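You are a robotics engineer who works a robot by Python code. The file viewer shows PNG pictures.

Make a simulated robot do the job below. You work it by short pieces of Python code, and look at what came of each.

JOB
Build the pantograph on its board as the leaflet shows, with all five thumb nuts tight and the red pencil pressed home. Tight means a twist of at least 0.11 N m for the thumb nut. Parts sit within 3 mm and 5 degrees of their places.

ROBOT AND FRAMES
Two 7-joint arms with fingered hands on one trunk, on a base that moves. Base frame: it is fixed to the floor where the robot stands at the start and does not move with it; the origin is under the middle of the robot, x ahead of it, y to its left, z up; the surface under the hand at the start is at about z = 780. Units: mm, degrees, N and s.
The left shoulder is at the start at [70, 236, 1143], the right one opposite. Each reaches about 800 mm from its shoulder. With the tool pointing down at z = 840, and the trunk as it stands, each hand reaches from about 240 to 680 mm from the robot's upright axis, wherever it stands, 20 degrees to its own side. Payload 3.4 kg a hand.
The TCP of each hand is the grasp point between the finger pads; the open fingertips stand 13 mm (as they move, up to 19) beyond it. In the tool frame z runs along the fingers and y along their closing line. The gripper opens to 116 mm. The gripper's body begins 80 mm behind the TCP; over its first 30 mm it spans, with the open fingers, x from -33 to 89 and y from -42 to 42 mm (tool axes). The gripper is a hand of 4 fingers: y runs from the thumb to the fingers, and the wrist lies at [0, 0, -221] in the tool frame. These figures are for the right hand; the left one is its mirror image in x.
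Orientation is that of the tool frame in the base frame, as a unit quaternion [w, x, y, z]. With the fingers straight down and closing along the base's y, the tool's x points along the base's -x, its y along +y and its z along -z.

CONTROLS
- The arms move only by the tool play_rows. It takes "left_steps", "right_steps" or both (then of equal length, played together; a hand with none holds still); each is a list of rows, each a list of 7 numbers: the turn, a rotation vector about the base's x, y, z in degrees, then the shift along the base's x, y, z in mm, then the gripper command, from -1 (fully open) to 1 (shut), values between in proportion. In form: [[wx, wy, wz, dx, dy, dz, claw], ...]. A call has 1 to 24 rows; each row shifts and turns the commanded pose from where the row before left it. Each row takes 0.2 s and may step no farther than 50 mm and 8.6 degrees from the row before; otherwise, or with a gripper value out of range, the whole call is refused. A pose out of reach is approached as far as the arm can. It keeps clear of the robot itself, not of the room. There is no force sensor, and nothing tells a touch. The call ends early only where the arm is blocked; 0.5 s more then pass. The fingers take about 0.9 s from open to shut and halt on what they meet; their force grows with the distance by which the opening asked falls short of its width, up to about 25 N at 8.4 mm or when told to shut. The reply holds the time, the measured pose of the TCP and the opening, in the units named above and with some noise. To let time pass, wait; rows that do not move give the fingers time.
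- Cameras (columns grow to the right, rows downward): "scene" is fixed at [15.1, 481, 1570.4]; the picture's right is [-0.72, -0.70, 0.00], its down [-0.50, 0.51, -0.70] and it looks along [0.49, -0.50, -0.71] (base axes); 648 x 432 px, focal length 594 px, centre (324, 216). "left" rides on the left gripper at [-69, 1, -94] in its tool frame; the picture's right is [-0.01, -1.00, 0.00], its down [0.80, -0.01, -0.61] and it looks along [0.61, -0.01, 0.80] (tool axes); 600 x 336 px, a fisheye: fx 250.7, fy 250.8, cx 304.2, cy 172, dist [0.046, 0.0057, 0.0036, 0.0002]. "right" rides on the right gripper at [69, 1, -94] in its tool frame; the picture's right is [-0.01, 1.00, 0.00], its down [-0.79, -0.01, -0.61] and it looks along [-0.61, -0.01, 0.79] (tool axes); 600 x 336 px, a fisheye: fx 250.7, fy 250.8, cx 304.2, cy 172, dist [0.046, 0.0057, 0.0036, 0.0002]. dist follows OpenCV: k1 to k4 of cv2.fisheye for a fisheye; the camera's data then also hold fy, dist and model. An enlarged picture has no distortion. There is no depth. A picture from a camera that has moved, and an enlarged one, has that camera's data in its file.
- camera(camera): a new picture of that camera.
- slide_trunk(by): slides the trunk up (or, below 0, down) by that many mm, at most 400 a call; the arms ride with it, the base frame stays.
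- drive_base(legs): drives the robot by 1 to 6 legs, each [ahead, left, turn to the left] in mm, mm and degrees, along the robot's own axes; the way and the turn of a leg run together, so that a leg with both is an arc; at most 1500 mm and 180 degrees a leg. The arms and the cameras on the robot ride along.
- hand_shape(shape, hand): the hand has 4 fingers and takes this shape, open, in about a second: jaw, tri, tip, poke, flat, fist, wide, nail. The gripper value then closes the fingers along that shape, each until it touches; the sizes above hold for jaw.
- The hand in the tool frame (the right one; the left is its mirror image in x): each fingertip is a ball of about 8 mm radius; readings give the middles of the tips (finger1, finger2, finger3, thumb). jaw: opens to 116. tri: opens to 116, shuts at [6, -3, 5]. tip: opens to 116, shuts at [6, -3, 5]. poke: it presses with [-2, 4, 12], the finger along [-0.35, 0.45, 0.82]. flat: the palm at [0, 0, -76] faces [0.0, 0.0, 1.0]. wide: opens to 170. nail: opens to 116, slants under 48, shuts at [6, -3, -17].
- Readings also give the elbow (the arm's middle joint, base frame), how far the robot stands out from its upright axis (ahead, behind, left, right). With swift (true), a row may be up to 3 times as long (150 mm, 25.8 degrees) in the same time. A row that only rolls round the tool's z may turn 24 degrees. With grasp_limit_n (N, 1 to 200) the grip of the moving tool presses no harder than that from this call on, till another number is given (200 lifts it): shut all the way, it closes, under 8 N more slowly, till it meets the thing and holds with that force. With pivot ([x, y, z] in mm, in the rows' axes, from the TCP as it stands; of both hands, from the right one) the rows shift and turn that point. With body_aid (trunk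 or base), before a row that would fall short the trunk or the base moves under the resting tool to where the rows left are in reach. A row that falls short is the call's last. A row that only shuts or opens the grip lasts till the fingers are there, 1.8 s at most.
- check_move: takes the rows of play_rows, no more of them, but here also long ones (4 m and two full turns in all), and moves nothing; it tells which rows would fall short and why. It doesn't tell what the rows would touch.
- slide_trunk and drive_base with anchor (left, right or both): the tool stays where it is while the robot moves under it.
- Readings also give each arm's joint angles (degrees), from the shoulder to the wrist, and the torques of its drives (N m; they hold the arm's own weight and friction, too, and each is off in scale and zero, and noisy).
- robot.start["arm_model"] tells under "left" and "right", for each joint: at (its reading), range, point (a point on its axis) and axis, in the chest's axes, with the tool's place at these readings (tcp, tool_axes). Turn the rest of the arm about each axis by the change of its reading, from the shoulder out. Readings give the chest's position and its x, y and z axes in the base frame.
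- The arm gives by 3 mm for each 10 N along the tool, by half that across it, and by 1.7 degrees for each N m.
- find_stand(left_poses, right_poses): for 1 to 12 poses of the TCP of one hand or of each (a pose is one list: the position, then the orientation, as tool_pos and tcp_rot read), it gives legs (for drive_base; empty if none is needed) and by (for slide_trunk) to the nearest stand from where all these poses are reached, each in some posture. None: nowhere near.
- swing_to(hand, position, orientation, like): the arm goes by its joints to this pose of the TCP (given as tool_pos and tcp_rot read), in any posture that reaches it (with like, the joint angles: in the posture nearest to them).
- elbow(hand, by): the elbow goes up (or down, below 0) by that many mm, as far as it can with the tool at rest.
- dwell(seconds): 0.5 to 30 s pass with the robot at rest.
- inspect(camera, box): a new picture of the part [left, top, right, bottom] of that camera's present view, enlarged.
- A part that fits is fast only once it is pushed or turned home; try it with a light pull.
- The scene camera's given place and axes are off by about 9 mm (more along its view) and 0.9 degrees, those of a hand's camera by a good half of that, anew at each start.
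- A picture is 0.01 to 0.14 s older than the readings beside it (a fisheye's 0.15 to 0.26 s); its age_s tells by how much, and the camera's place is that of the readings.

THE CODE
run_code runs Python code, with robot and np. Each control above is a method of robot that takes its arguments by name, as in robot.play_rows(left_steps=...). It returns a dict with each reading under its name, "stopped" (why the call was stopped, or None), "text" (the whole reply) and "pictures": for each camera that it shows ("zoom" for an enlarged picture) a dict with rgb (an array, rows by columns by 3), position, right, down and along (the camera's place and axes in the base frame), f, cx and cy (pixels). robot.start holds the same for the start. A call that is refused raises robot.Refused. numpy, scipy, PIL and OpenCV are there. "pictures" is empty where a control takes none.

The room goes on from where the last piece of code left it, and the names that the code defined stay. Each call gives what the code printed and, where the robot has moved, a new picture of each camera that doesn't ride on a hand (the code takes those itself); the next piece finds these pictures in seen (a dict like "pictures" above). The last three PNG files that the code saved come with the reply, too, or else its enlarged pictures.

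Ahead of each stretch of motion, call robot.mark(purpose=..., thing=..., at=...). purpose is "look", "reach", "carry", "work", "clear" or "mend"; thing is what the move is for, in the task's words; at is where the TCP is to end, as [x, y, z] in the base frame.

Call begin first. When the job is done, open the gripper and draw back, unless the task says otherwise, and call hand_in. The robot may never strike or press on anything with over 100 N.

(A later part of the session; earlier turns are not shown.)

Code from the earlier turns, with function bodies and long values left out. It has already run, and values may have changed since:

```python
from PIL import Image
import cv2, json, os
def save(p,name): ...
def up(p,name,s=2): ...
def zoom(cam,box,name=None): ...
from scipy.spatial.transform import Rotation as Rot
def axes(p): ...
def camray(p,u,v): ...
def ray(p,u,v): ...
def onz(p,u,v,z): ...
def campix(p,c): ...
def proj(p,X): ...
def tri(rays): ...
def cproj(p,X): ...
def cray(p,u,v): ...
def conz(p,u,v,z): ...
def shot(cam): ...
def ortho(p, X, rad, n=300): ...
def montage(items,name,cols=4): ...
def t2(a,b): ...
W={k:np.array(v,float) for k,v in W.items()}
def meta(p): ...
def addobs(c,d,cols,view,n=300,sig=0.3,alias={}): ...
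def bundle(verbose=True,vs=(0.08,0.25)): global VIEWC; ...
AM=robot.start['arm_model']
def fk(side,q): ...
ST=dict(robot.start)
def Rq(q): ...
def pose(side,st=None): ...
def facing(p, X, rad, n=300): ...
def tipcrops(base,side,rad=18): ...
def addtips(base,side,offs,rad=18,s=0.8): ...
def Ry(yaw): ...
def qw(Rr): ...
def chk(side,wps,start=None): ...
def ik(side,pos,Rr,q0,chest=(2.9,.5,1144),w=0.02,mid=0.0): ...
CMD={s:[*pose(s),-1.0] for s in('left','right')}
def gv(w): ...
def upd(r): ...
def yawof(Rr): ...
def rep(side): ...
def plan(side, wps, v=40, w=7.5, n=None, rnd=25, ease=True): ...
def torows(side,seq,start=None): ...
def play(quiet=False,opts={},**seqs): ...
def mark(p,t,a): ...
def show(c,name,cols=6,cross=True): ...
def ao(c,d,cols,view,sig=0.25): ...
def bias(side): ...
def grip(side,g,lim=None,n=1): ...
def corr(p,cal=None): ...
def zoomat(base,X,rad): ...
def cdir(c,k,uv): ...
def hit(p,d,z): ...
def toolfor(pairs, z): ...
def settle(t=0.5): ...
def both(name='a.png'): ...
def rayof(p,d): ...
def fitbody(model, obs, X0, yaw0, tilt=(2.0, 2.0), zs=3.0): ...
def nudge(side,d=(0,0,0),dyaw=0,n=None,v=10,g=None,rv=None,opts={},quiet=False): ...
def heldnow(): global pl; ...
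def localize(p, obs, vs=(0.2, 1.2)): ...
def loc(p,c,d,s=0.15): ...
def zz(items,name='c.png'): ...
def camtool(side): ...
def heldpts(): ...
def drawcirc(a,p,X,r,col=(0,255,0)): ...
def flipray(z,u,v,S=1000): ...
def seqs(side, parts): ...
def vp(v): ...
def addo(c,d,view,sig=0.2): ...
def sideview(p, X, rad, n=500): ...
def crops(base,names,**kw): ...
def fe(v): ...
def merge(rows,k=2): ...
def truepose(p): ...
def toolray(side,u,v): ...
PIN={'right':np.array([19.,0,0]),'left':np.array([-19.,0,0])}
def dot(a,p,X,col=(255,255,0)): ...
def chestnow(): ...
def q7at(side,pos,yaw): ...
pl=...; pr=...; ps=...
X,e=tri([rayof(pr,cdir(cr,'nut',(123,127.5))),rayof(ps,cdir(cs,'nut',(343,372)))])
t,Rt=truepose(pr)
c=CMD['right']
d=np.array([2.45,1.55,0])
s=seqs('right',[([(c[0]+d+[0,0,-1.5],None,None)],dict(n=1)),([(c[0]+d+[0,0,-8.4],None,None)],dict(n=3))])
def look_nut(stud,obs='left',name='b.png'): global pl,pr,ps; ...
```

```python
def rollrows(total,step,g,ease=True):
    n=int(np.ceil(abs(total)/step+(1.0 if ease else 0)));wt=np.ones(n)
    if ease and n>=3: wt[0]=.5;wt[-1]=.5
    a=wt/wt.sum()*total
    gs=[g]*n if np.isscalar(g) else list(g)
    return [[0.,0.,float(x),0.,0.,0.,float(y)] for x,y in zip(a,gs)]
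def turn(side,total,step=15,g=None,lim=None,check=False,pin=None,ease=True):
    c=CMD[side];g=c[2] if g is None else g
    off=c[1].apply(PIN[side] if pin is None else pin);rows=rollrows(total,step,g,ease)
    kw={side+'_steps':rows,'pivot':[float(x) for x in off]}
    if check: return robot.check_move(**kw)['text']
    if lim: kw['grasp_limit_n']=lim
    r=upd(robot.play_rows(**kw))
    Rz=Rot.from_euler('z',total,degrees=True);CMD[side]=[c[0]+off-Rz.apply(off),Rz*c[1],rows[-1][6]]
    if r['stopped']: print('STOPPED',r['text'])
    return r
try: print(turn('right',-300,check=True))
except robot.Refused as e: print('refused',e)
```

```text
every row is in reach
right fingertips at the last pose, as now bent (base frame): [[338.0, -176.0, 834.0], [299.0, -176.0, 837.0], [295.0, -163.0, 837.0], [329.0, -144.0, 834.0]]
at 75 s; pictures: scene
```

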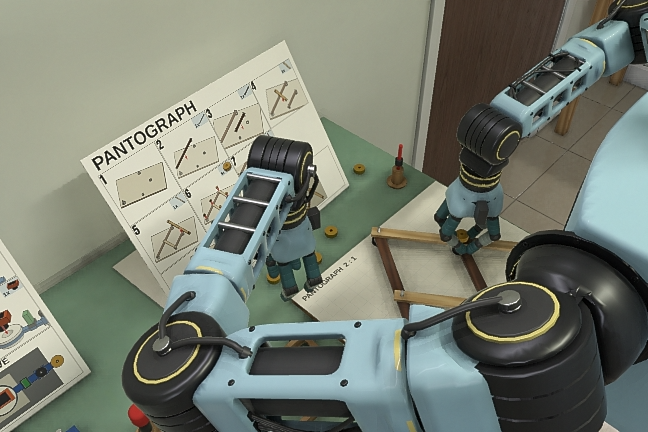

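```python
mark('work','thumb nut',pose('right')[0])
try: r=turn('right',-300)
except robot.Refused as e: print('refused',e)
print(ST['right_fingertips'],ST['right_joint torques']);rep('right')
settle();print(ST['right_fingertips'],ST['right_joint torques']);rep('right')
look_nut('B')
```

```text
refused row 2 steps farther than a row can; nothing moved
[[18.6, 15.7, 4.6], [-18.7, 5.8, 1.9], [-19.3, -6.4, 0.8], [19.2, -16.7, 4.2]] [7.42, 1.07, 5.06, 2.31, 0.2, 0.28, 0.04]
t=75.0 right pos [ 321.  -146.9  837.5] yaw 134.97 err [-1.    0.18  0.89] rot err [ 0.06 -0.15 -0.03] w 16.2 q [71.0, 52.1, -101.3, 129.5, 63.5, -77.7, -143.4]
[[18.6, 15.7, 4.6], [-18.7, 5.8, 1.9], [-19.3, -6.4, 0.8], [19.2, -16.7, 4.2]] [7.41, 0.77, 4.67, 2.36, 0.19, 0.28, -0.01]
t=75.5 right pos [ 320.9 -146.9  837.5] yaw 134.97 err [-1.1   0.18  0.89] rot err [ 0.06 -0.15 -0.03] w 16.2 q [71.0, 52.1, -101.3, 129.5, 63.5, -77.7, -143.4]
at 75 s; pictures: scene, b.png
```

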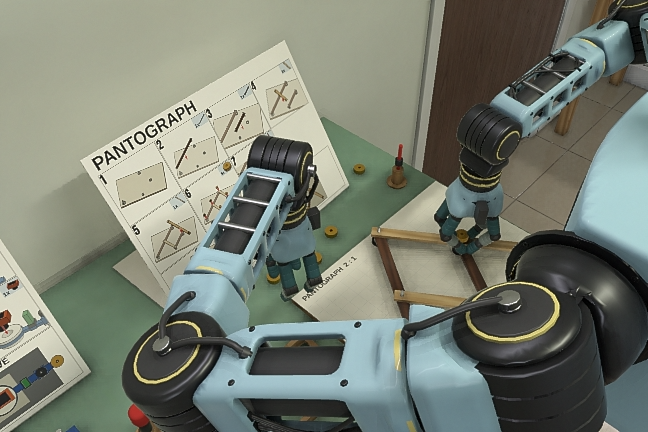

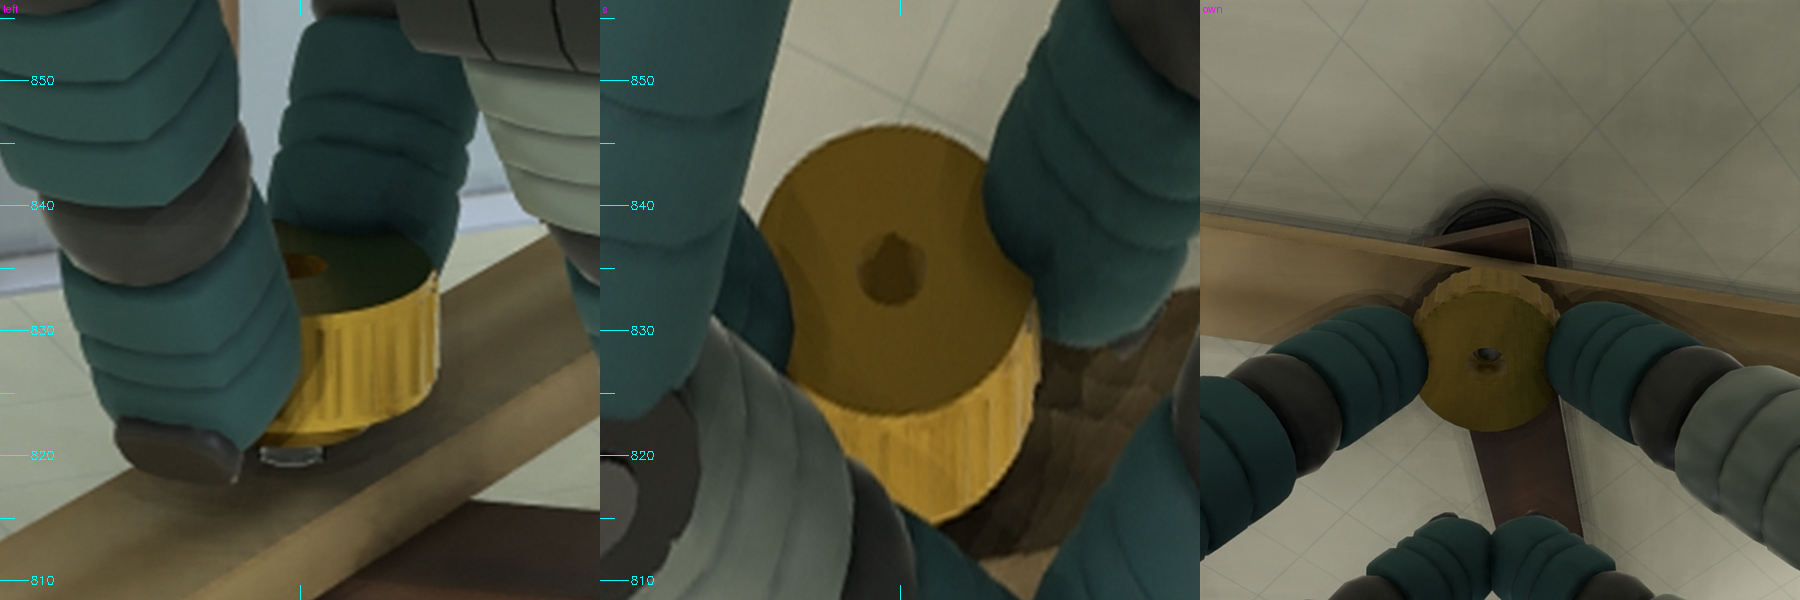

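```python
def turn(side,total,step=8.5,g=None,lim=None,check=False,pin=None,ease=True,dz=0.):
    c=CMD[side];g=c[2] if g is None else g
    off=c[1].apply(PIN[side] if pin is None else pin);rows=rollrows(total,step,g,ease)
    for r_ in rows: r_[5]=float(dz*r_[2]/total)
    kw={side+'_steps':rows,'pivot':[float(x) for x in off]}
    if check: return robot.check_move(**kw)['text']
    if step>8.6: kw['swift']=True
    if lim: kw['grasp_limit_n']=lim
    r=upd(robot.play_rows(**kw))
    Rz=Rot.from_euler('z',total,degrees=True);CMD[side]=[c[0]+off-Rz.apply(off)+[0,0,dz],Rz*c[1],rows[-1][6]]
    if r['stopped']: print('STOPPED',r['text'])
    return r
def st(side): print(ST[side+'_fingertips'],ST[side+'_joint torques'])
r=turn('right',-150,dz=-0.4);st('right');rep('right')
settle();st('right')
look_nut('B')
```

```text
[[18.6, 15.7, 4.6], [-18.7, 5.8, 1.9], [-19.3, -6.4, 0.8], [19.2, -16.7, 4.2]] [7.51, 2.19, 6.54, 1.33, -0.12, 0.24, 0.05]
t=79.7 right pos [ 353.  -164.5  838.1] yaw -14.59 err [-0.79  0.93  1.89] rot err [0.03 0.23 0.41] w 16.3 q [57.3, 53.7, -83.9, 124.1, 62.7, -84.0, -4.6]
[[18.6, 15.7, 4.6], [-18.7, 5.8, 1.9], [-19.3, -6.4, 0.8], [19.2, -16.7, 4.2]] [8.56, 1.32, 6.01, 1.8, -0.2, 0.26, -0.02]
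at 80 s; pictures: scene, b.png
```

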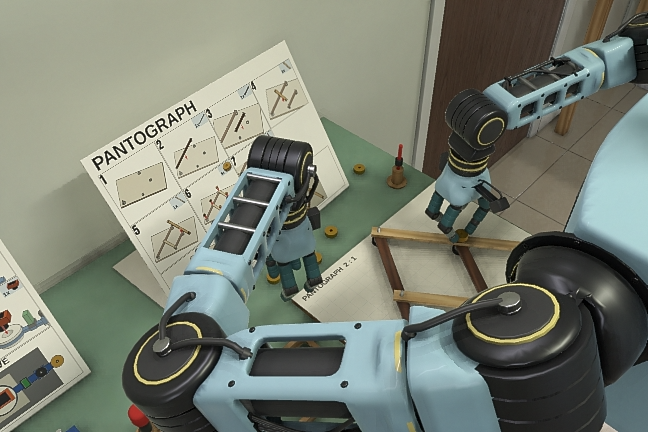

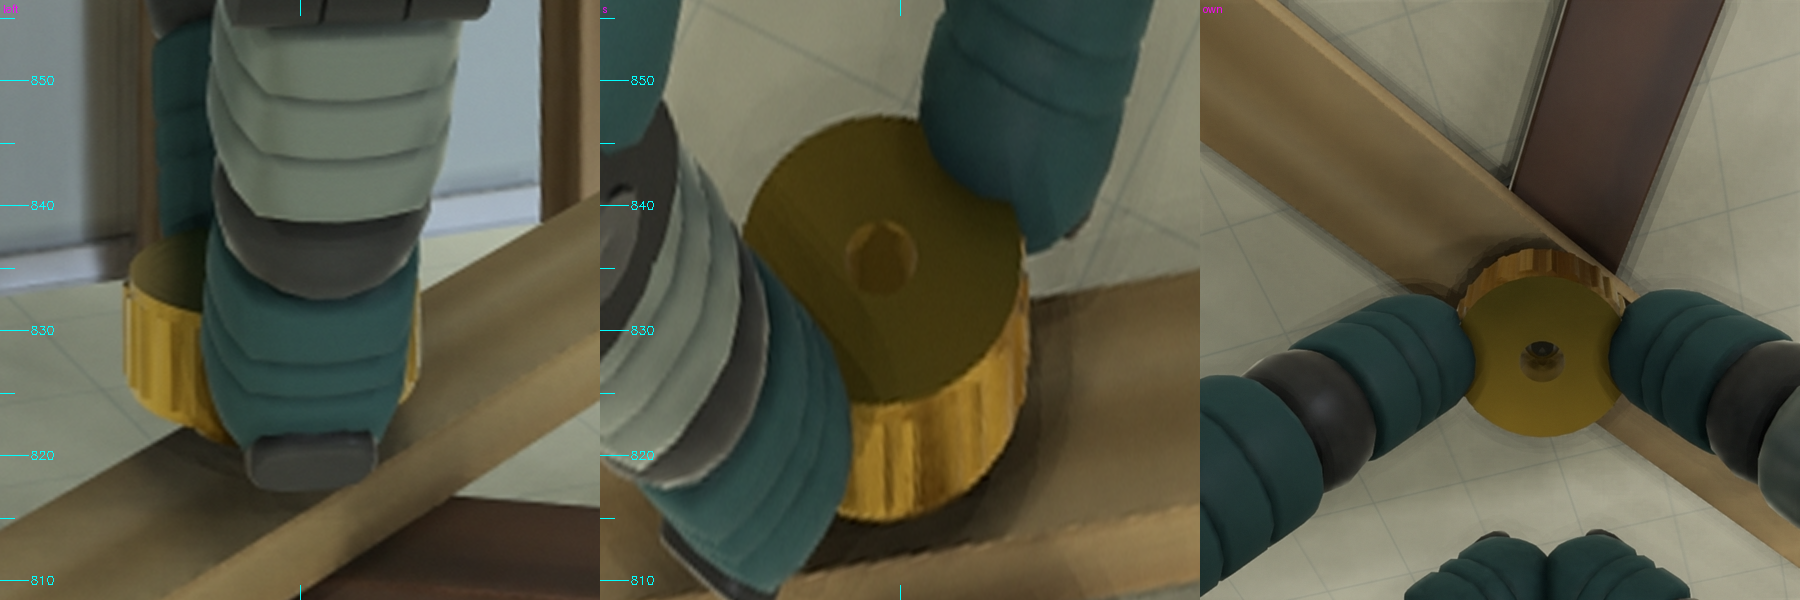

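```python
r=turn('right',-165,dz=-0.6);st('right');rep('right')
settle();st('right')
look_nut('B')
```

```text
[[18.6, 15.7, 4.6], [-18.7, 5.8, 1.9], [-19.3, -6.4, 0.8], [19.2, -16.7, 4.2]] [4.9, 1.1, 4.39, 4.2, 0.45, 0.46, 0.05]
t=84.8 right pos [ 313.7 -160.   839.6] yaw 179.89 err [-2.74  0.51  3.99] rot err [ 0.11  0.   -0.11] w 16.4 q [36.6, 53.0, -66.5, 131.4, 53.3, -93.2, 160.8]
[[18.6, 15.7, 4.6], [-18.7, 5.8, 1.9], [-19.3, -6.4, 0.8], [19.2, -16.7, 4.2]] [5.89, 1.13, 4.2, 4.15, 0.54, 0.51, 0.0]
at 85 s; pictures: scene, b.png
```

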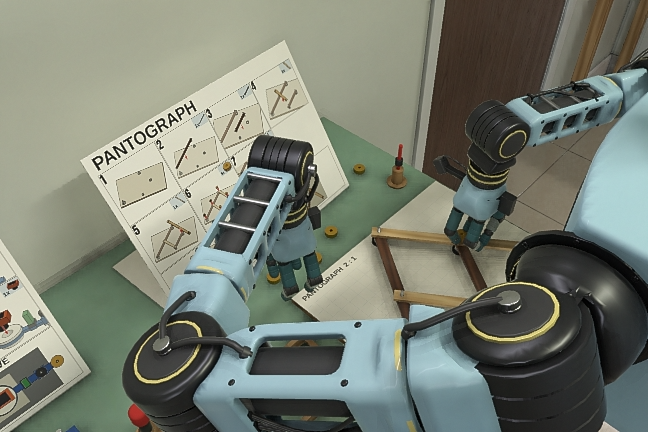

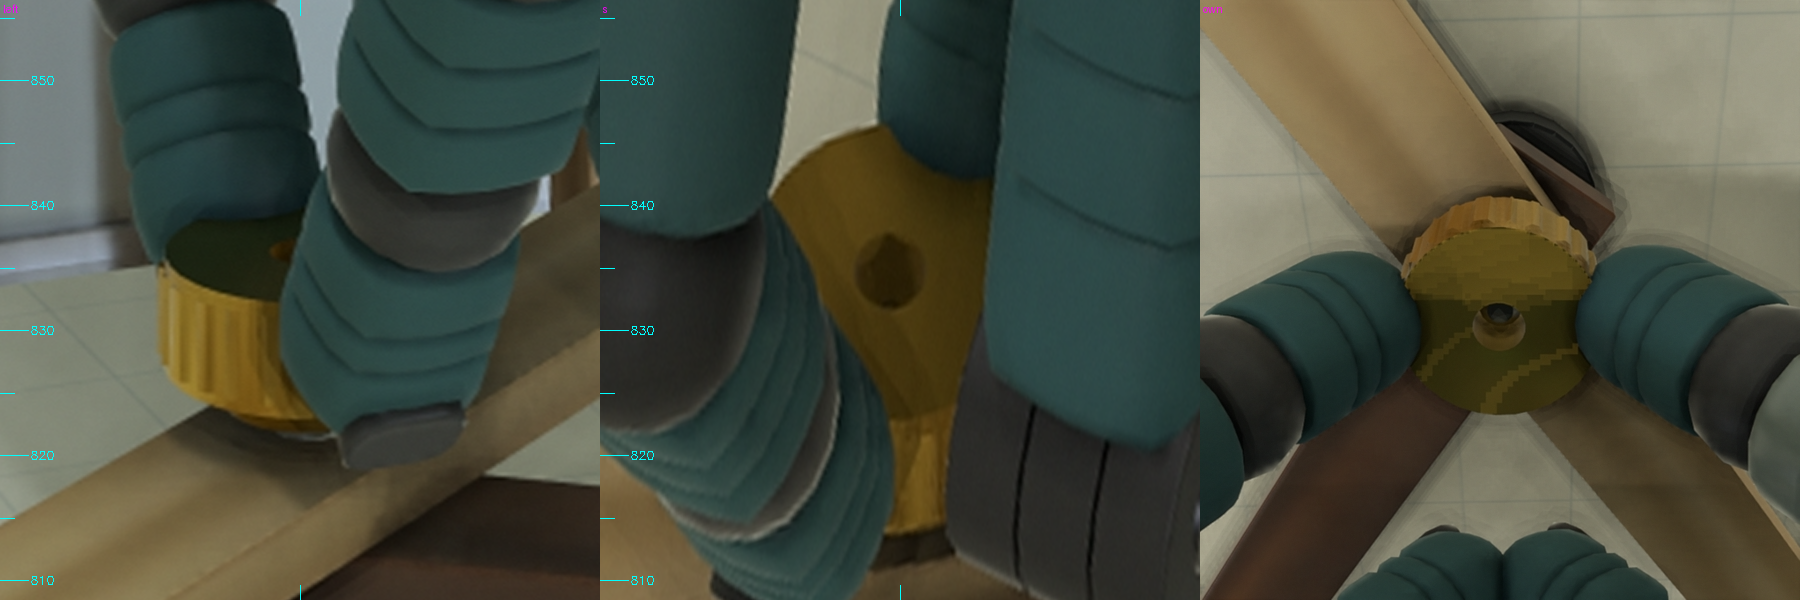

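```python
def unwind(side,total,step=23,bump=3.0,w=34,dz=0.,dxy=(0,0)):
    c=CMD[side];off=c[1].apply(PIN[side]);rows=rollrows(total,step,gv(w));n=len(rows)
    rows[0][5]=bump*.6;rows[1][5]=bump*.4;rows[-2][5]=(-bump+dz)*.5;rows[-1][5]=(-bump+dz)*.5
    for r_ in rows: r_[3]=dxy[0]/n;r_[4]=dxy[1]/n
    rows=[[0.]*6+[gv(w)]]+rows
    r=upd(robot.play_rows(**{side+'_steps':rows},pivot=[float(x) for x in off],swift=True))
    Rz=Rot.from_euler('z',total,degrees=True);CMD[side]=[c[0]+off-Rz.apply(off)+[dxy[0],dxy[1],dz],Rz*c[1],gv(w)]
    if r['stopped']: print('STOPPED',r['text'])
    return r
print(ST['chest position'])
r=unwind('right',330);rep('right');settle();st('right');rep('right');print(ST['chest position'])
look_nut('B')
cr=crops(pr,['A','T','n2','n1','cFL','cNR','S']);cl=crops(pl,['M','A','n1','cFL'])
pts=dict(W);pts['nut']=W['B']*[1,1,0]+[0,0,834];cn=crops(pr,['nut'],pts=pts);cs=crops(ps,['nut'],pts=pts)
show({**cn,**cr,**{'s'+k:v for k,v in cs.items()},**{'l'+k:v for k,v in cl.items()}},'a.png',7)
```

```text
[4.3, -0.8, 1203.8]
t=90.0 right pos [ 317.1 -149.9  837.2] yaw 150.20 err [-1.88  1.11  1.59] rot err [-0.03 -0.11  0.2 ] w 34.6 q [71.6, 52.9, -102.3, 130.3, 63.3, -77.3, -158.4]
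[[18.7, 24.9, 5.4], [-19.1, 24.2, 4.9], [-18.7, -25.3, 3.2], [19.3, -24.2, 4.7]] [7.25, 1.03, 5.31, 2.1, 0.0, 0.16, 0.09]
t=90.5 right pos [ 317.2 -150.2  837.1] yaw 150.09 err [-1.78  0.81  1.49] rot err [-0.14 -0.08  0.09] w 34.6 q [71.6, 52.9, -102.3, 130.2, 63.3, -77.3, -158.4]
[3.2, -0.6, 1204.7]
at 90 s; pictures: scene, b.png, a.png
```

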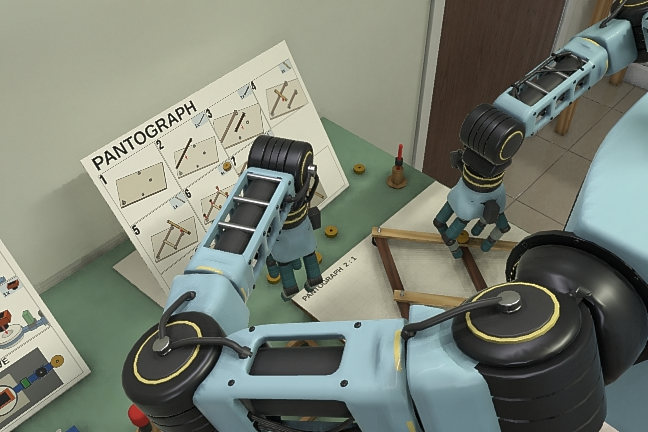

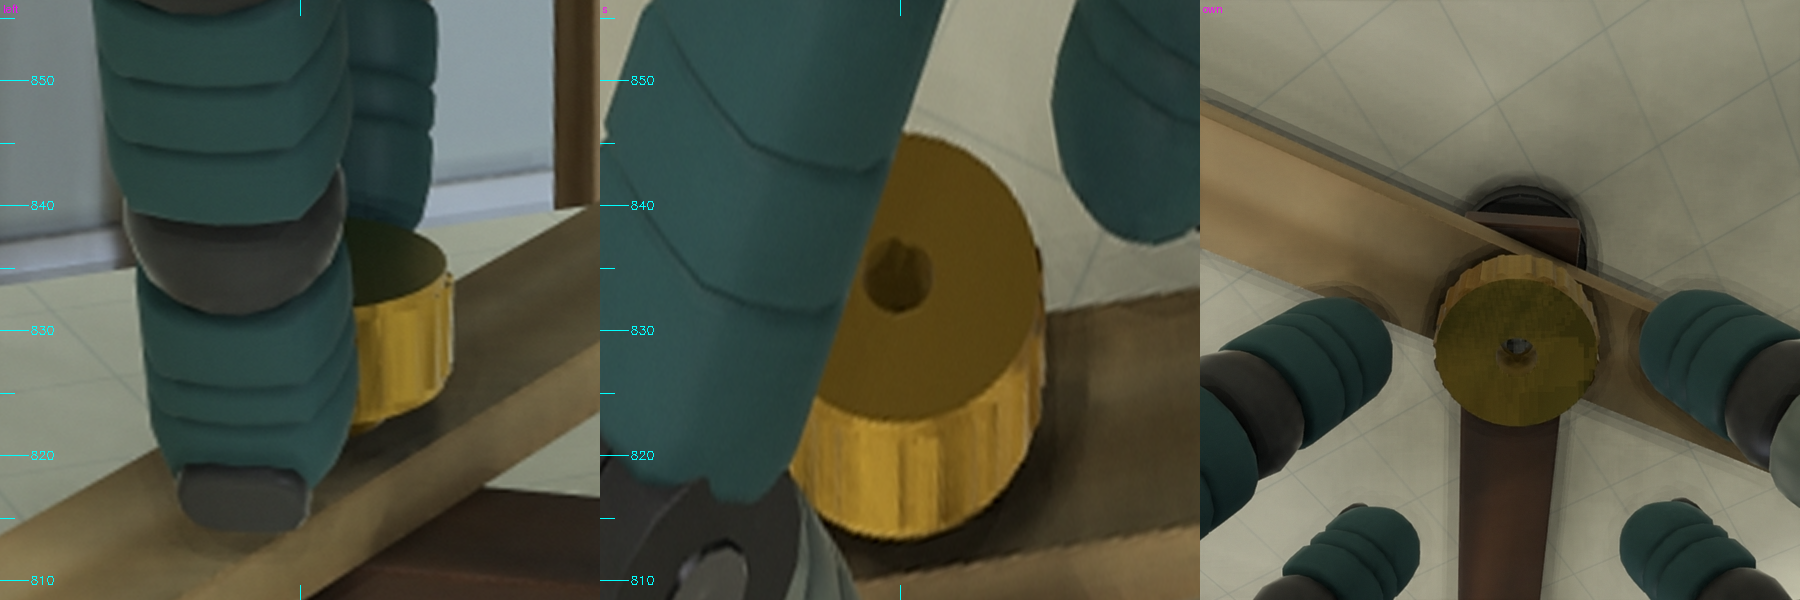

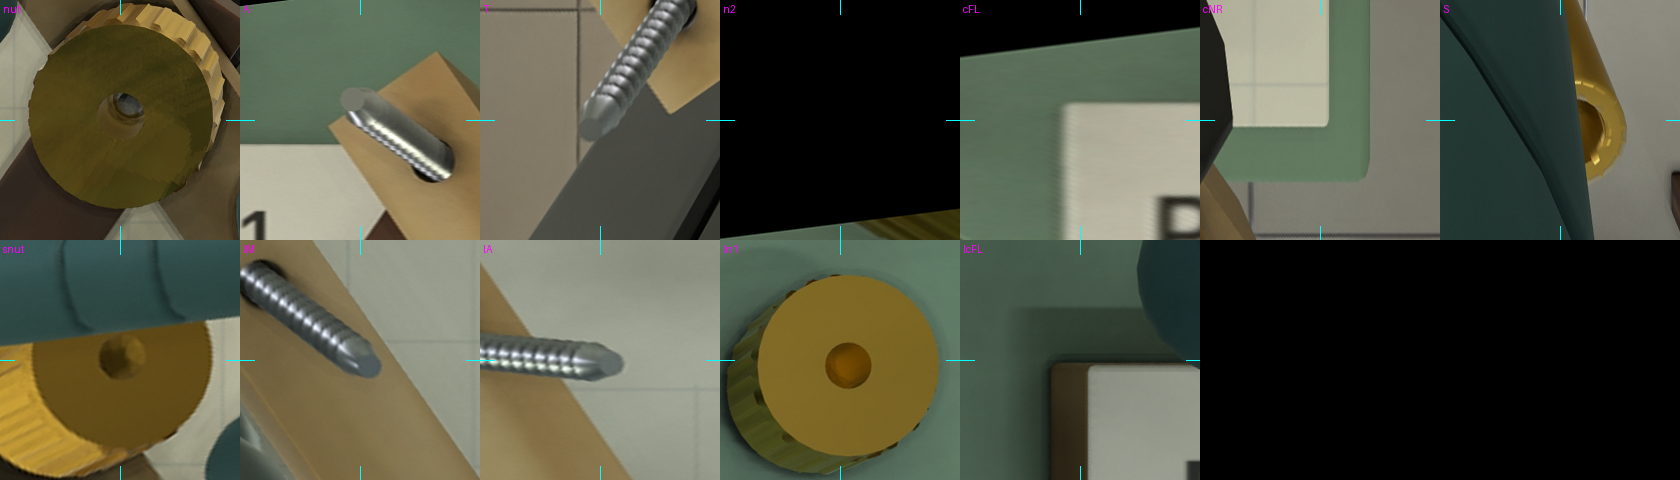

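```python
loc(pr,cr,dict(A=(353,101),T=(592,128),cFL=(1062,103),cNR=(1329,127)),s=.3)
X,e=tri([rayof(pr,cdir(cn,'nut',(120.5,116))),rayof(ps,cdir(cs,'nut',(122,356)))]);print('nut',X,e)
t,Rt=truepose(pr);print('in tool',Rt.inv().apply(X-t))
def stroke(side,total,step=15,dz=-0.7,lim=10,w=10):
    c=CMD[side];off=c[1].apply(PIN[side]);rows=rollrows(total,step,gv(w))
    for r_ in rows: r_[5]=float(dz*r_[2]/total)
    if abs(c[2]-gv(w))>1e-6: rows=[[0.]*6+[gv(w)]]+rows
    r=upd(robot.play_rows(**{side+'_steps':rows},pivot=[float(x) for x in off],swift=bool(step>8.6),grasp_limit_n=lim))
    Rz=Rot.from_euler('z',total,degrees=True);CMD[side]=[c[0]+off-Rz.apply(off)+[0,0,dz],Rz*c[1],gv(w)]
    if r['stopped']: print('STOPPED',r['text'])
    st(side);rep(side);return r
r=stroke('right',-325);settle();st('right')
look_nut('B')
```

```text
view [-0.01  0.04 -0.04  0.03  0.06  1.66] res [0.25 0.05 0.09 0.08]
nut [ 332.18 -160.71  834.36] [np.float64(0.08191643506586471), np.float64(0.08191643506593992)]
right true [ 315.62 -151.02  837.41] true-cmd [-3.36 -0.01  1.8 ] [ 0.05 -0.12  0.1 ] true-read [-1.58 -0.82  0.31]
in tool [19.18  0.15  3.08]
[[18.4, 16.5, 4.6], [-19.1, 5.9, 1.1], [-19.5, -5.9, 1.1], [17.6, -15.5, 3.7]] [5.59, 1.75, 5.21, 3.55, 0.17, 0.23, 0.06]
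t=96.3 right pos [ 313.5 -162.1  839.3] yaw -174.84 err [-3.01  0.07  4.39] rot err [0.1  0.23 0.16] w 16.2 q [36.9, 53.6, -66.7, 131.5, 53.9, -92.9, 155.4]
[[18.4, 16.5, 4.6], [-19.1, 5.9, 1.1], [-19.5, -5.9, 1.1], [17.6, -15.5, 3.7]] [6.4, 2.52, 4.5, 3.52, 0.18, 0.28, 0.0]
at 97 s; pictures: scene, b.png
```

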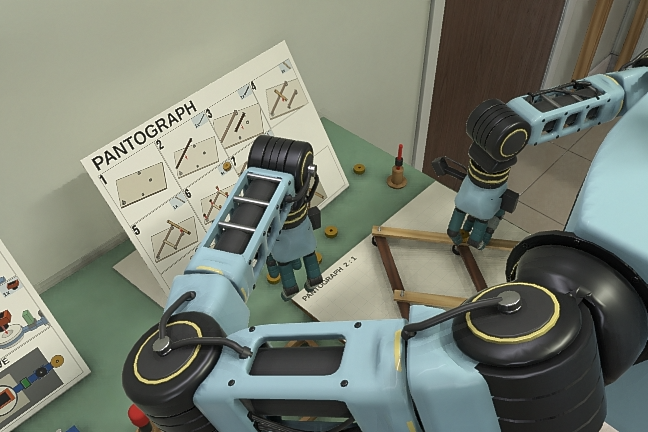

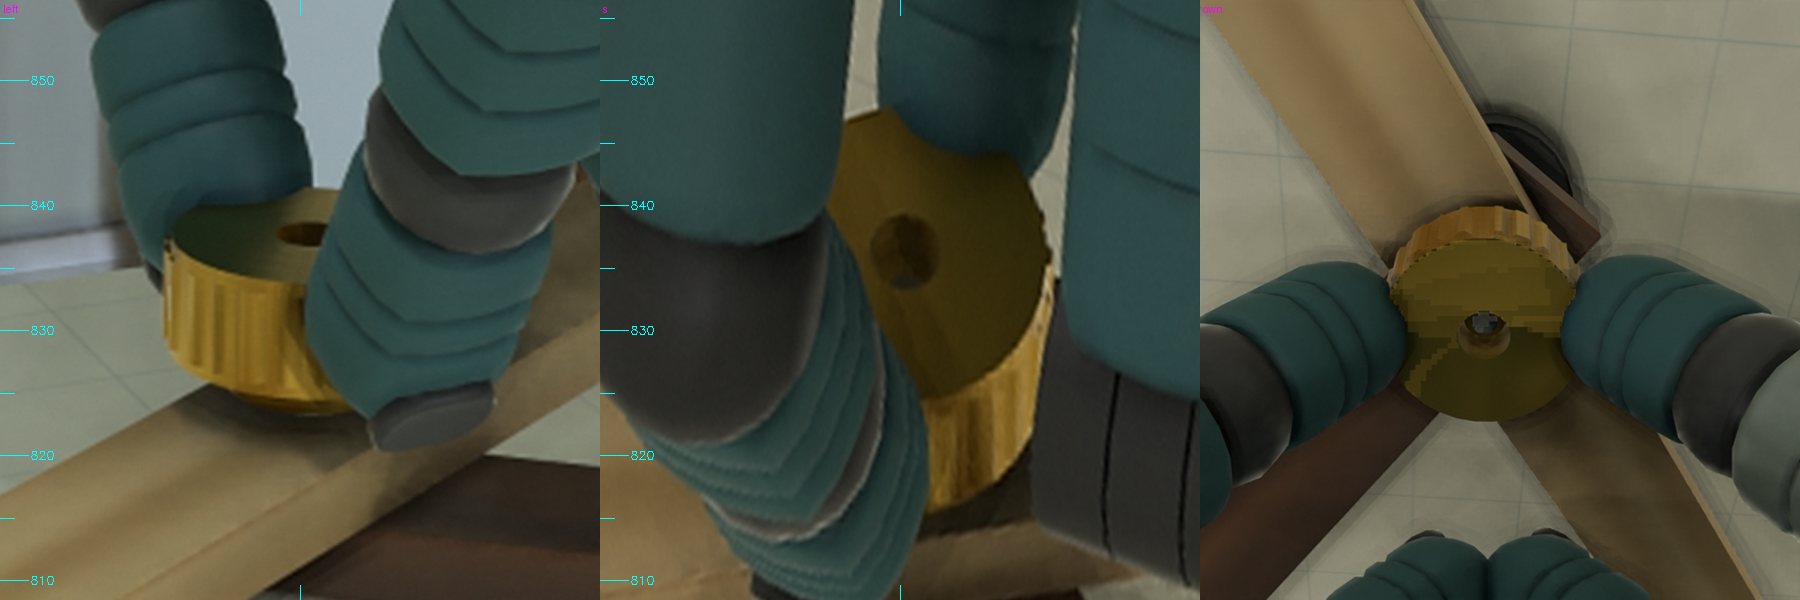

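```python
def stroke(side,total,step=15,dz=-0.7,lim=10,w=10,ff=(0,0,0)):
    c=CMD[side];off=c[1].apply(PIN[side]);rows=rollrows(total,step,gv(w))
    u=np.r_[0,np.cumsum([r_[2] for r_ in rows])/total];h=np.diff(u**2.2);ff=np.array(ff,float)
    for r_,hh in zip(rows,h): r_[3:6]=[float(x) for x in ff*hh+[0,0,dz*r_[2]/total]]
    if abs(c[2]-gv(w))>1e-6: rows=[[0.]*6+[gv(w)]]+rows
    r=upd(robot.play_rows(**{side+'_steps':rows},pivot=[float(x) for x in off],swift=bool(step>8.6),grasp_limit_n=lim))
    Rz=Rot.from_euler('z',total,degrees=True);CMD[side]=[c[0]+off-Rz.apply(off)+[0,0,dz]+ff,Rz*c[1],gv(w)]
    if r['stopped']: print('STOPPED',r['text'])
    st(side);rep(side);return r
r=unwind('right',325,dz=-0.3);rep('right')
r=stroke('right',-325,ff=(0.8,0.4,-2.8));settle();st('right')
look_nut('B')
```

```text
t=101.4 right pos [ 319.3 -151.7  838.5] yaw 150.20 err [ 0.32 -0.69  3.89] rot err [0.14 0.08 0.2 ] w 35.0 q [71.7, 52.8, -102.1, 130.1, 63.8, -77.4, -158.9]
[[19.1, 17.0, 3.4], [-19.0, 6.0, -0.5], [-19.1, -5.6, 0.2], [17.9, -16.3, 4.9]] [3.72, 1.75, 3.41, 2.91, 0.64, 0.25, 0.04]
t=107.3 right pos [ 315.9 -162.7  835. ] yaw -175.30 err [-1.41 -0.93  3.89] rot err [ 0.   -0.11 -0.3 ] w 17.6 q [36.0, 53.4, -66.3, 131.1, 52.9, -92.6, 155.4]
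[[19.1, 17.0, 3.4], [-19.0, 6.0, -0.5], [-19.1, -5.6, 0.2], [17.9, -16.3, 4.9]] [4.58, 2.08, 3.08, 3.44, 0.63, 0.25, 0.03]
at 108 s; pictures: scene, b.png
```

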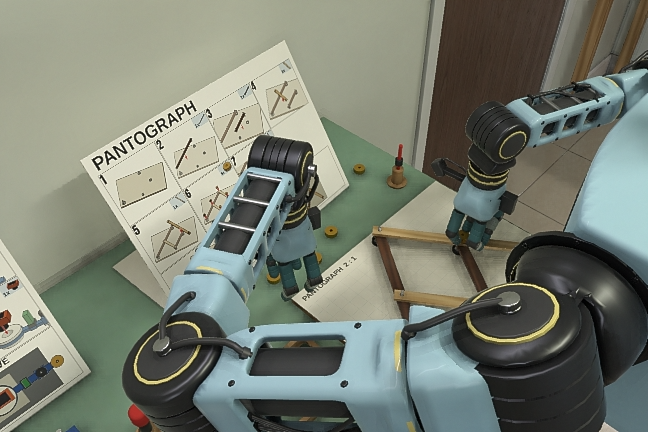

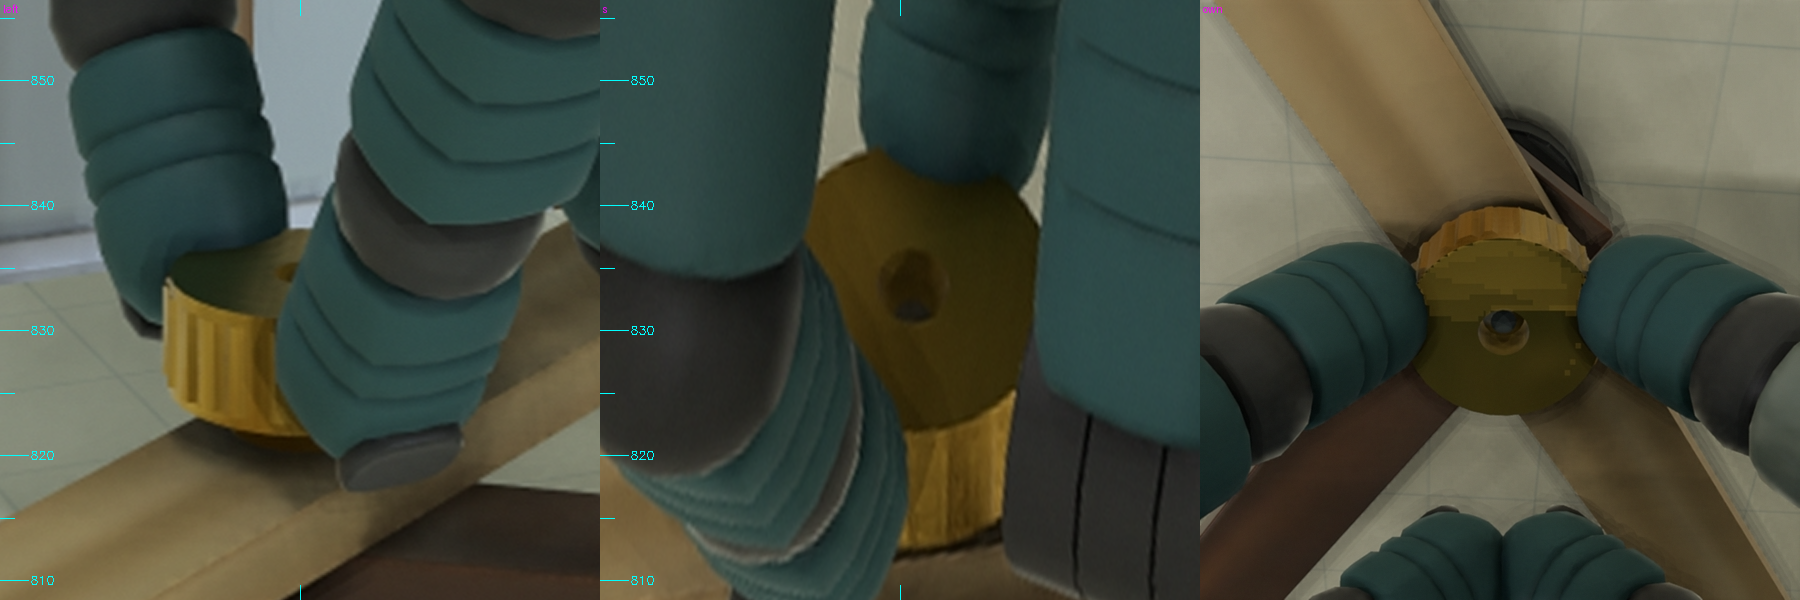

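```python
print(robot.camera(camera='scene').keys())
r=unwind('right',325,dz=2.8,dxy=(-0.8,-0.4));rep('right');st('right')
r=stroke('right',-200,dz=-0.4,ff=(0.2,0.1,-0.9),lim=14);settle();st('right')
look_nut('B')
```

```text
dict_keys(['stopped', 'text', 'taken', 'pictures'])
t=112.5 right pos [ 315.7 -150.1  838.9] yaw 150.57 err [-3.28  0.91  4.99] rot err [-0.03 -0.11  0.57] w 33.8 q [71.8, 52.9, -102.7, 130.4, 63.1, -77.1, -158.7]
[[18.7, 25.2, 5.3], [-19.4, 25.1, 4.6], [-18.8, -25.2, 4.4], [18.3, -25.0, 4.5]] [7.56, 1.03, 5.23, 2.11, 0.06, 0.13, 0.0]
[[18.4, 14.7, 3.8], [-19.0, 5.4, -0.1], [-18.9, -6.3, 0.4], [16.6, -12.9, 2.7]] [1.48, -1.97, 1.73, 7.79, 3.33, 1.59, 0.17]
t=116.8 right pos [ 350.  -179.9  835. ] yaw -49.90 err [ 2.15 -4.93  2.39] rot err [-0.25 -0.26  0.1 ] w 16.2 q [51.2, 56.2, -78.2, 125.7, 60.1, -85.5, 28.6]
[[18.4, 14.7, 3.8], [-19.0, 5.4, -0.1], [-18.9, -6.3, 0.4], [16.6, -12.9, 2.7]] [1.71, -2.71, 0.72, 7.76, 3.62, 1.47, 0.13]
at 117 s; pictures: scene, b.png
```

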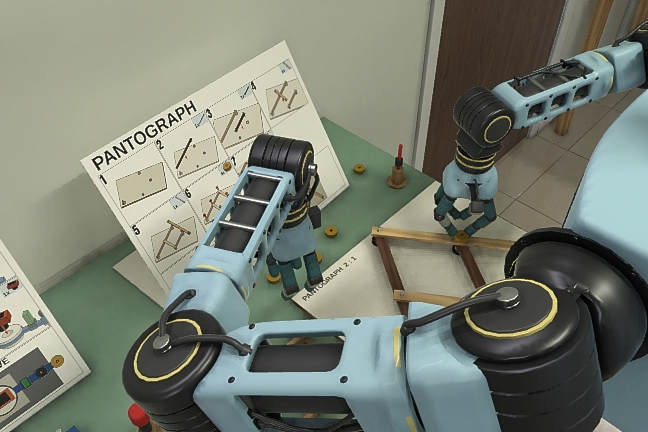

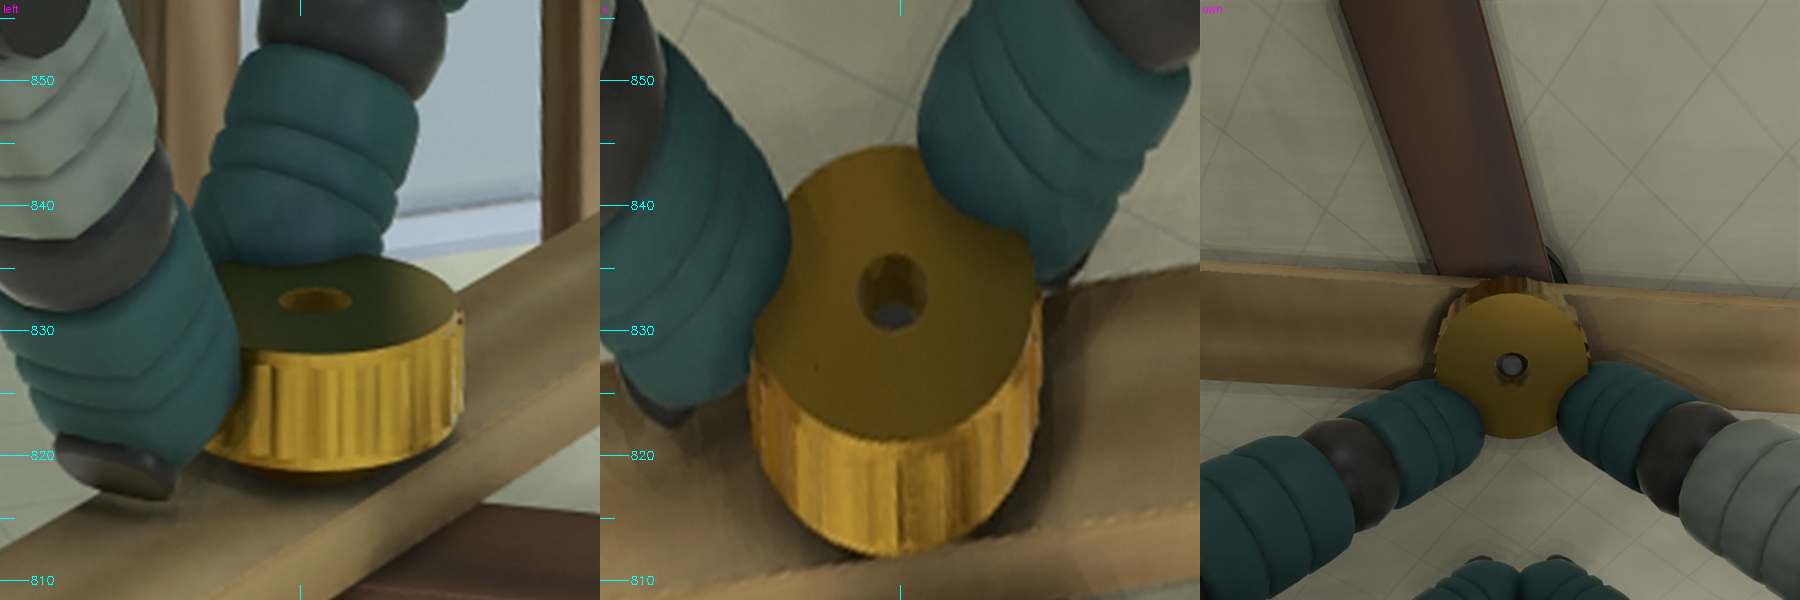

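```python
def torq(side,n=4):
    T=[]
    for i in range(n):
        settle(0.5);T.append(ST[side+'_joint torques'])
    return np.array(T)
r=grip('right',gv(34));T0=torq('right',3);print(T0);st('right');rep('right')
look_nut('B')
def nut_in_tool(side,stud,z=None):
    # fit the rim of the nut's top face in the hand's own camera -> place in the tool frame
    p=pr if side=='right' else pl;oc,Ac=camtool(side)
    t,Rr=pose(side);X=t+Rr.apply(PIN[side]+[0,0,3]);zm=zoomat(p,X,24)
    n=400;rad=20;g=(np.arange(n)+.5-n/2)*2*rad/n;sg=1 if side=='right' else -1
    G=np.stack(np.broadcast_arrays(PIN[side][0]-sg*g[:,None],sg*g[None,:],3.0 if z is None else z),-1)
    uv=campix(zm,(G-oc)@Ac).astype(np.float32)-np.float32(.5)
    a=cv2.remap(np.asarray(zm['rgb']).astype(np.uint8),uv[...,0],uv[...,1],cv2.INTER_CUBIC).copy()
    cv2.circle(a,(n//2,n//2),int(11.3*10),(0,255,255),1);cv2.circle(a,(n//2,n//2),int(2.85*10),(0,255,255),1)
    return a
Image.fromarray(nut_in_tool('right','B')).resize((800,800),Image.LANCZOS).save('a.png')
```

```text
t=118.5 right pos [ 344.  -175.4  835.3] yaw -49.90 err [-3.85 -0.43  2.69] rot err [0.05 0.1  0.1 ] w 34.2 q [51.0, 55.9, -78.4, 125.8, 60.3, -85.2, 28.7]
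[[6.99 2.83 5.53 2.27 0.07 0.21 0.03]
 [7.04 2.32 5.1  2.48 0.08 0.2  0.03]
 [7.16 2.66 5.29 2.37 0.06 0.1  0.04]]
[[19.3, 25.0, 4.8], [-19.6, 24.7, 5.8], [-18.9, -25.8, 5.5], [18.1, -25.9, 5.7]] [7.16, 2.66, 5.29, 2.37, 0.06, 0.1, 0.04]
t=120.0 right pos [ 344.2 -175.5  835.3] yaw -49.90 err [-3.65 -0.53  2.69] rot err [0.  0.  0.1] w 34.2 q [51.0, 55.9, -78.4, 125.8, 60.3, -85.2, 28.7]
at 120 s; pictures: scene, b.png, a.png
```

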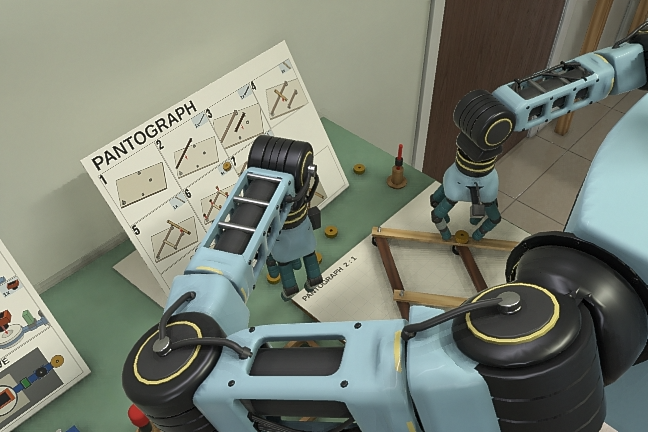

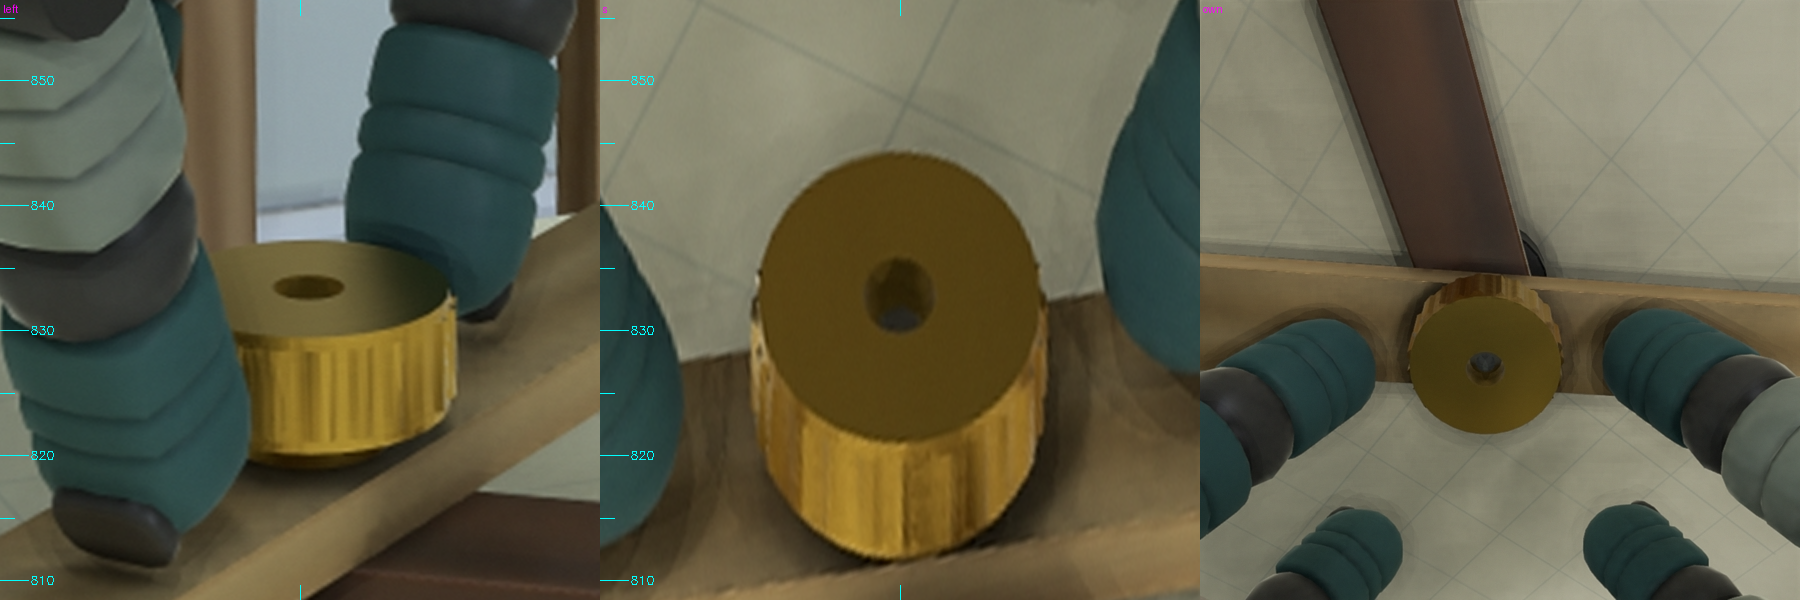

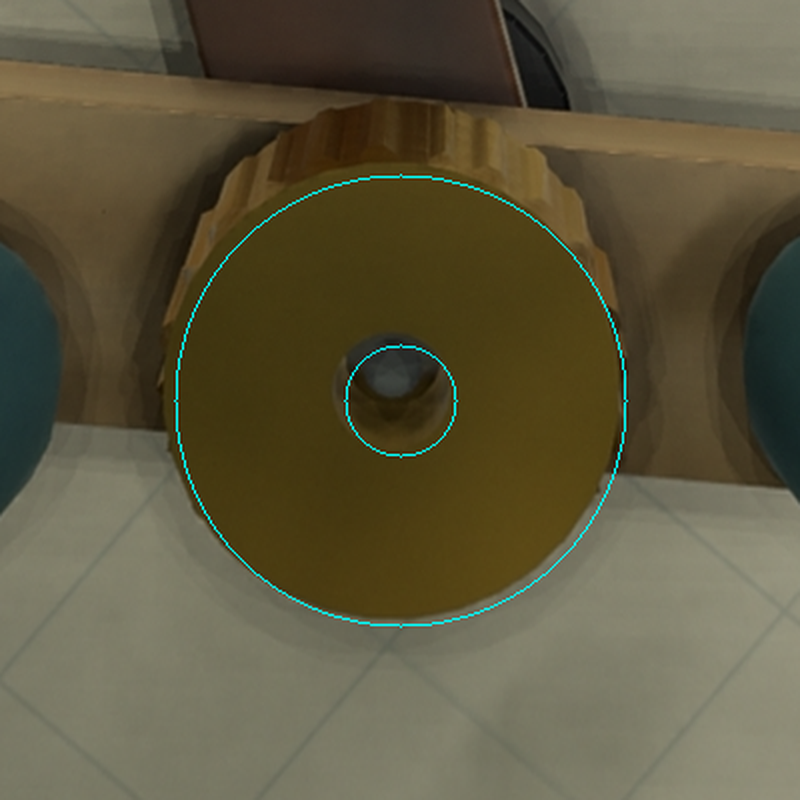

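```python
def wrench(side,tau,tau0):
    m=AM[side];q=ST[side+'_joint angles'];Rm=np.eye(3);t=np.zeros(3);ax=[];pt=[]
    for i in range(7):
        a=np.array(m['axis'][i]);a/=np.linalg.norm(a);p=np.array(m['point'][i]);pt.append(Rm@p+t);ax.append(Rm@a)
        Ri=Rot.from_rotvec(a*np.radians(q[i]-m['at'][i])).as_matrix();t=t+Rm@(p-Ri@p);Rm=Rm@Ri
    Rt=Rm@np.array(m['tool_axes']).T;X=Rm@np.array(m['tcp'])+t+Rt@(PIN[side]+[0,0,4])
    J=np.array([np.r_[Rt.T@np.cross(a,(X-p)/1000),a@Rt[:,2]] for a,p in zip(ax,pt)])
    s=np.array([.6,.6,.5,.4,.06,.06,.03])
    w=np.linalg.lstsq(J/s[:,None],(np.array(tau)-tau0)/s,rcond=None)[0]
    return w   # force along tool x,y,z (N), clockwise twist on the nut (N m)
B0=T0.mean(0)
def ribs(stud): 
    global ps
    ps=shot('scene');return sideview(ps,W[stud]+[0,0,-3],15,375)
ims=[(ribs('B'),'open')]
r=grip('right',gv(10),24);print('grip',wrench('right',ST['right_joint torques'],B0),ST['right_fingertips']);ims.append((ribs('B'),'grip'))
for i in range(3):
    turn('right',-6,ease=False);a=ST['right_joint torques'];settle();b=ST['right_joint torques']
    print(i,wrench('right',a,B0),wrench('right',b,B0),b[4:],ST['right_fingertips'][0],ST['right_fingertips'][3]);ims.append((ribs('B'),str(i)))
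montage(ims,'a.png',5)
```

```text
t=121.1 right pos [ 346.1 -175.1  835. ] yaw -49.80 err [-1.75 -0.13  2.39] rot err [0.15 0.06 0.2 ] w 19.6 q [51.0, 56.0, -78.3, 125.8, 60.2, -85.2, 28.7]
grip [ 3.02 -0.99 -0.5   0.01] [[19.1, 16.5, 3.5], [-18.6, 5.0, 0.5], [-19.1, -4.7, -0.4], [19.0, -15.7, 3.4]]
0 [ 3.16 -0.19 -0.16  0.12] [ 3.07 -0.21  0.21  0.15] [0.66, 0.51, 0.18] [19.1, 16.5, 3.5] [17.9, -15.0, 2.8]
1 [ 1.81 -1.03 -0.96  0.07] [ 1.89 -0.88 -0.51  0.12] [0.52, 0.3, 0.14] [19.1, 16.5, 3.5] [19.3, -17.4, 3.5]
2 [1.11 0.36 1.17 0.16] [ 0.59 -0.22 -1.07  0.17] [0.22, 0.24, 0.2] [19.0, 15.2, 3.7] [18.3, -15.9, 2.9]
at 125 s; pictures: scene, a.png
```

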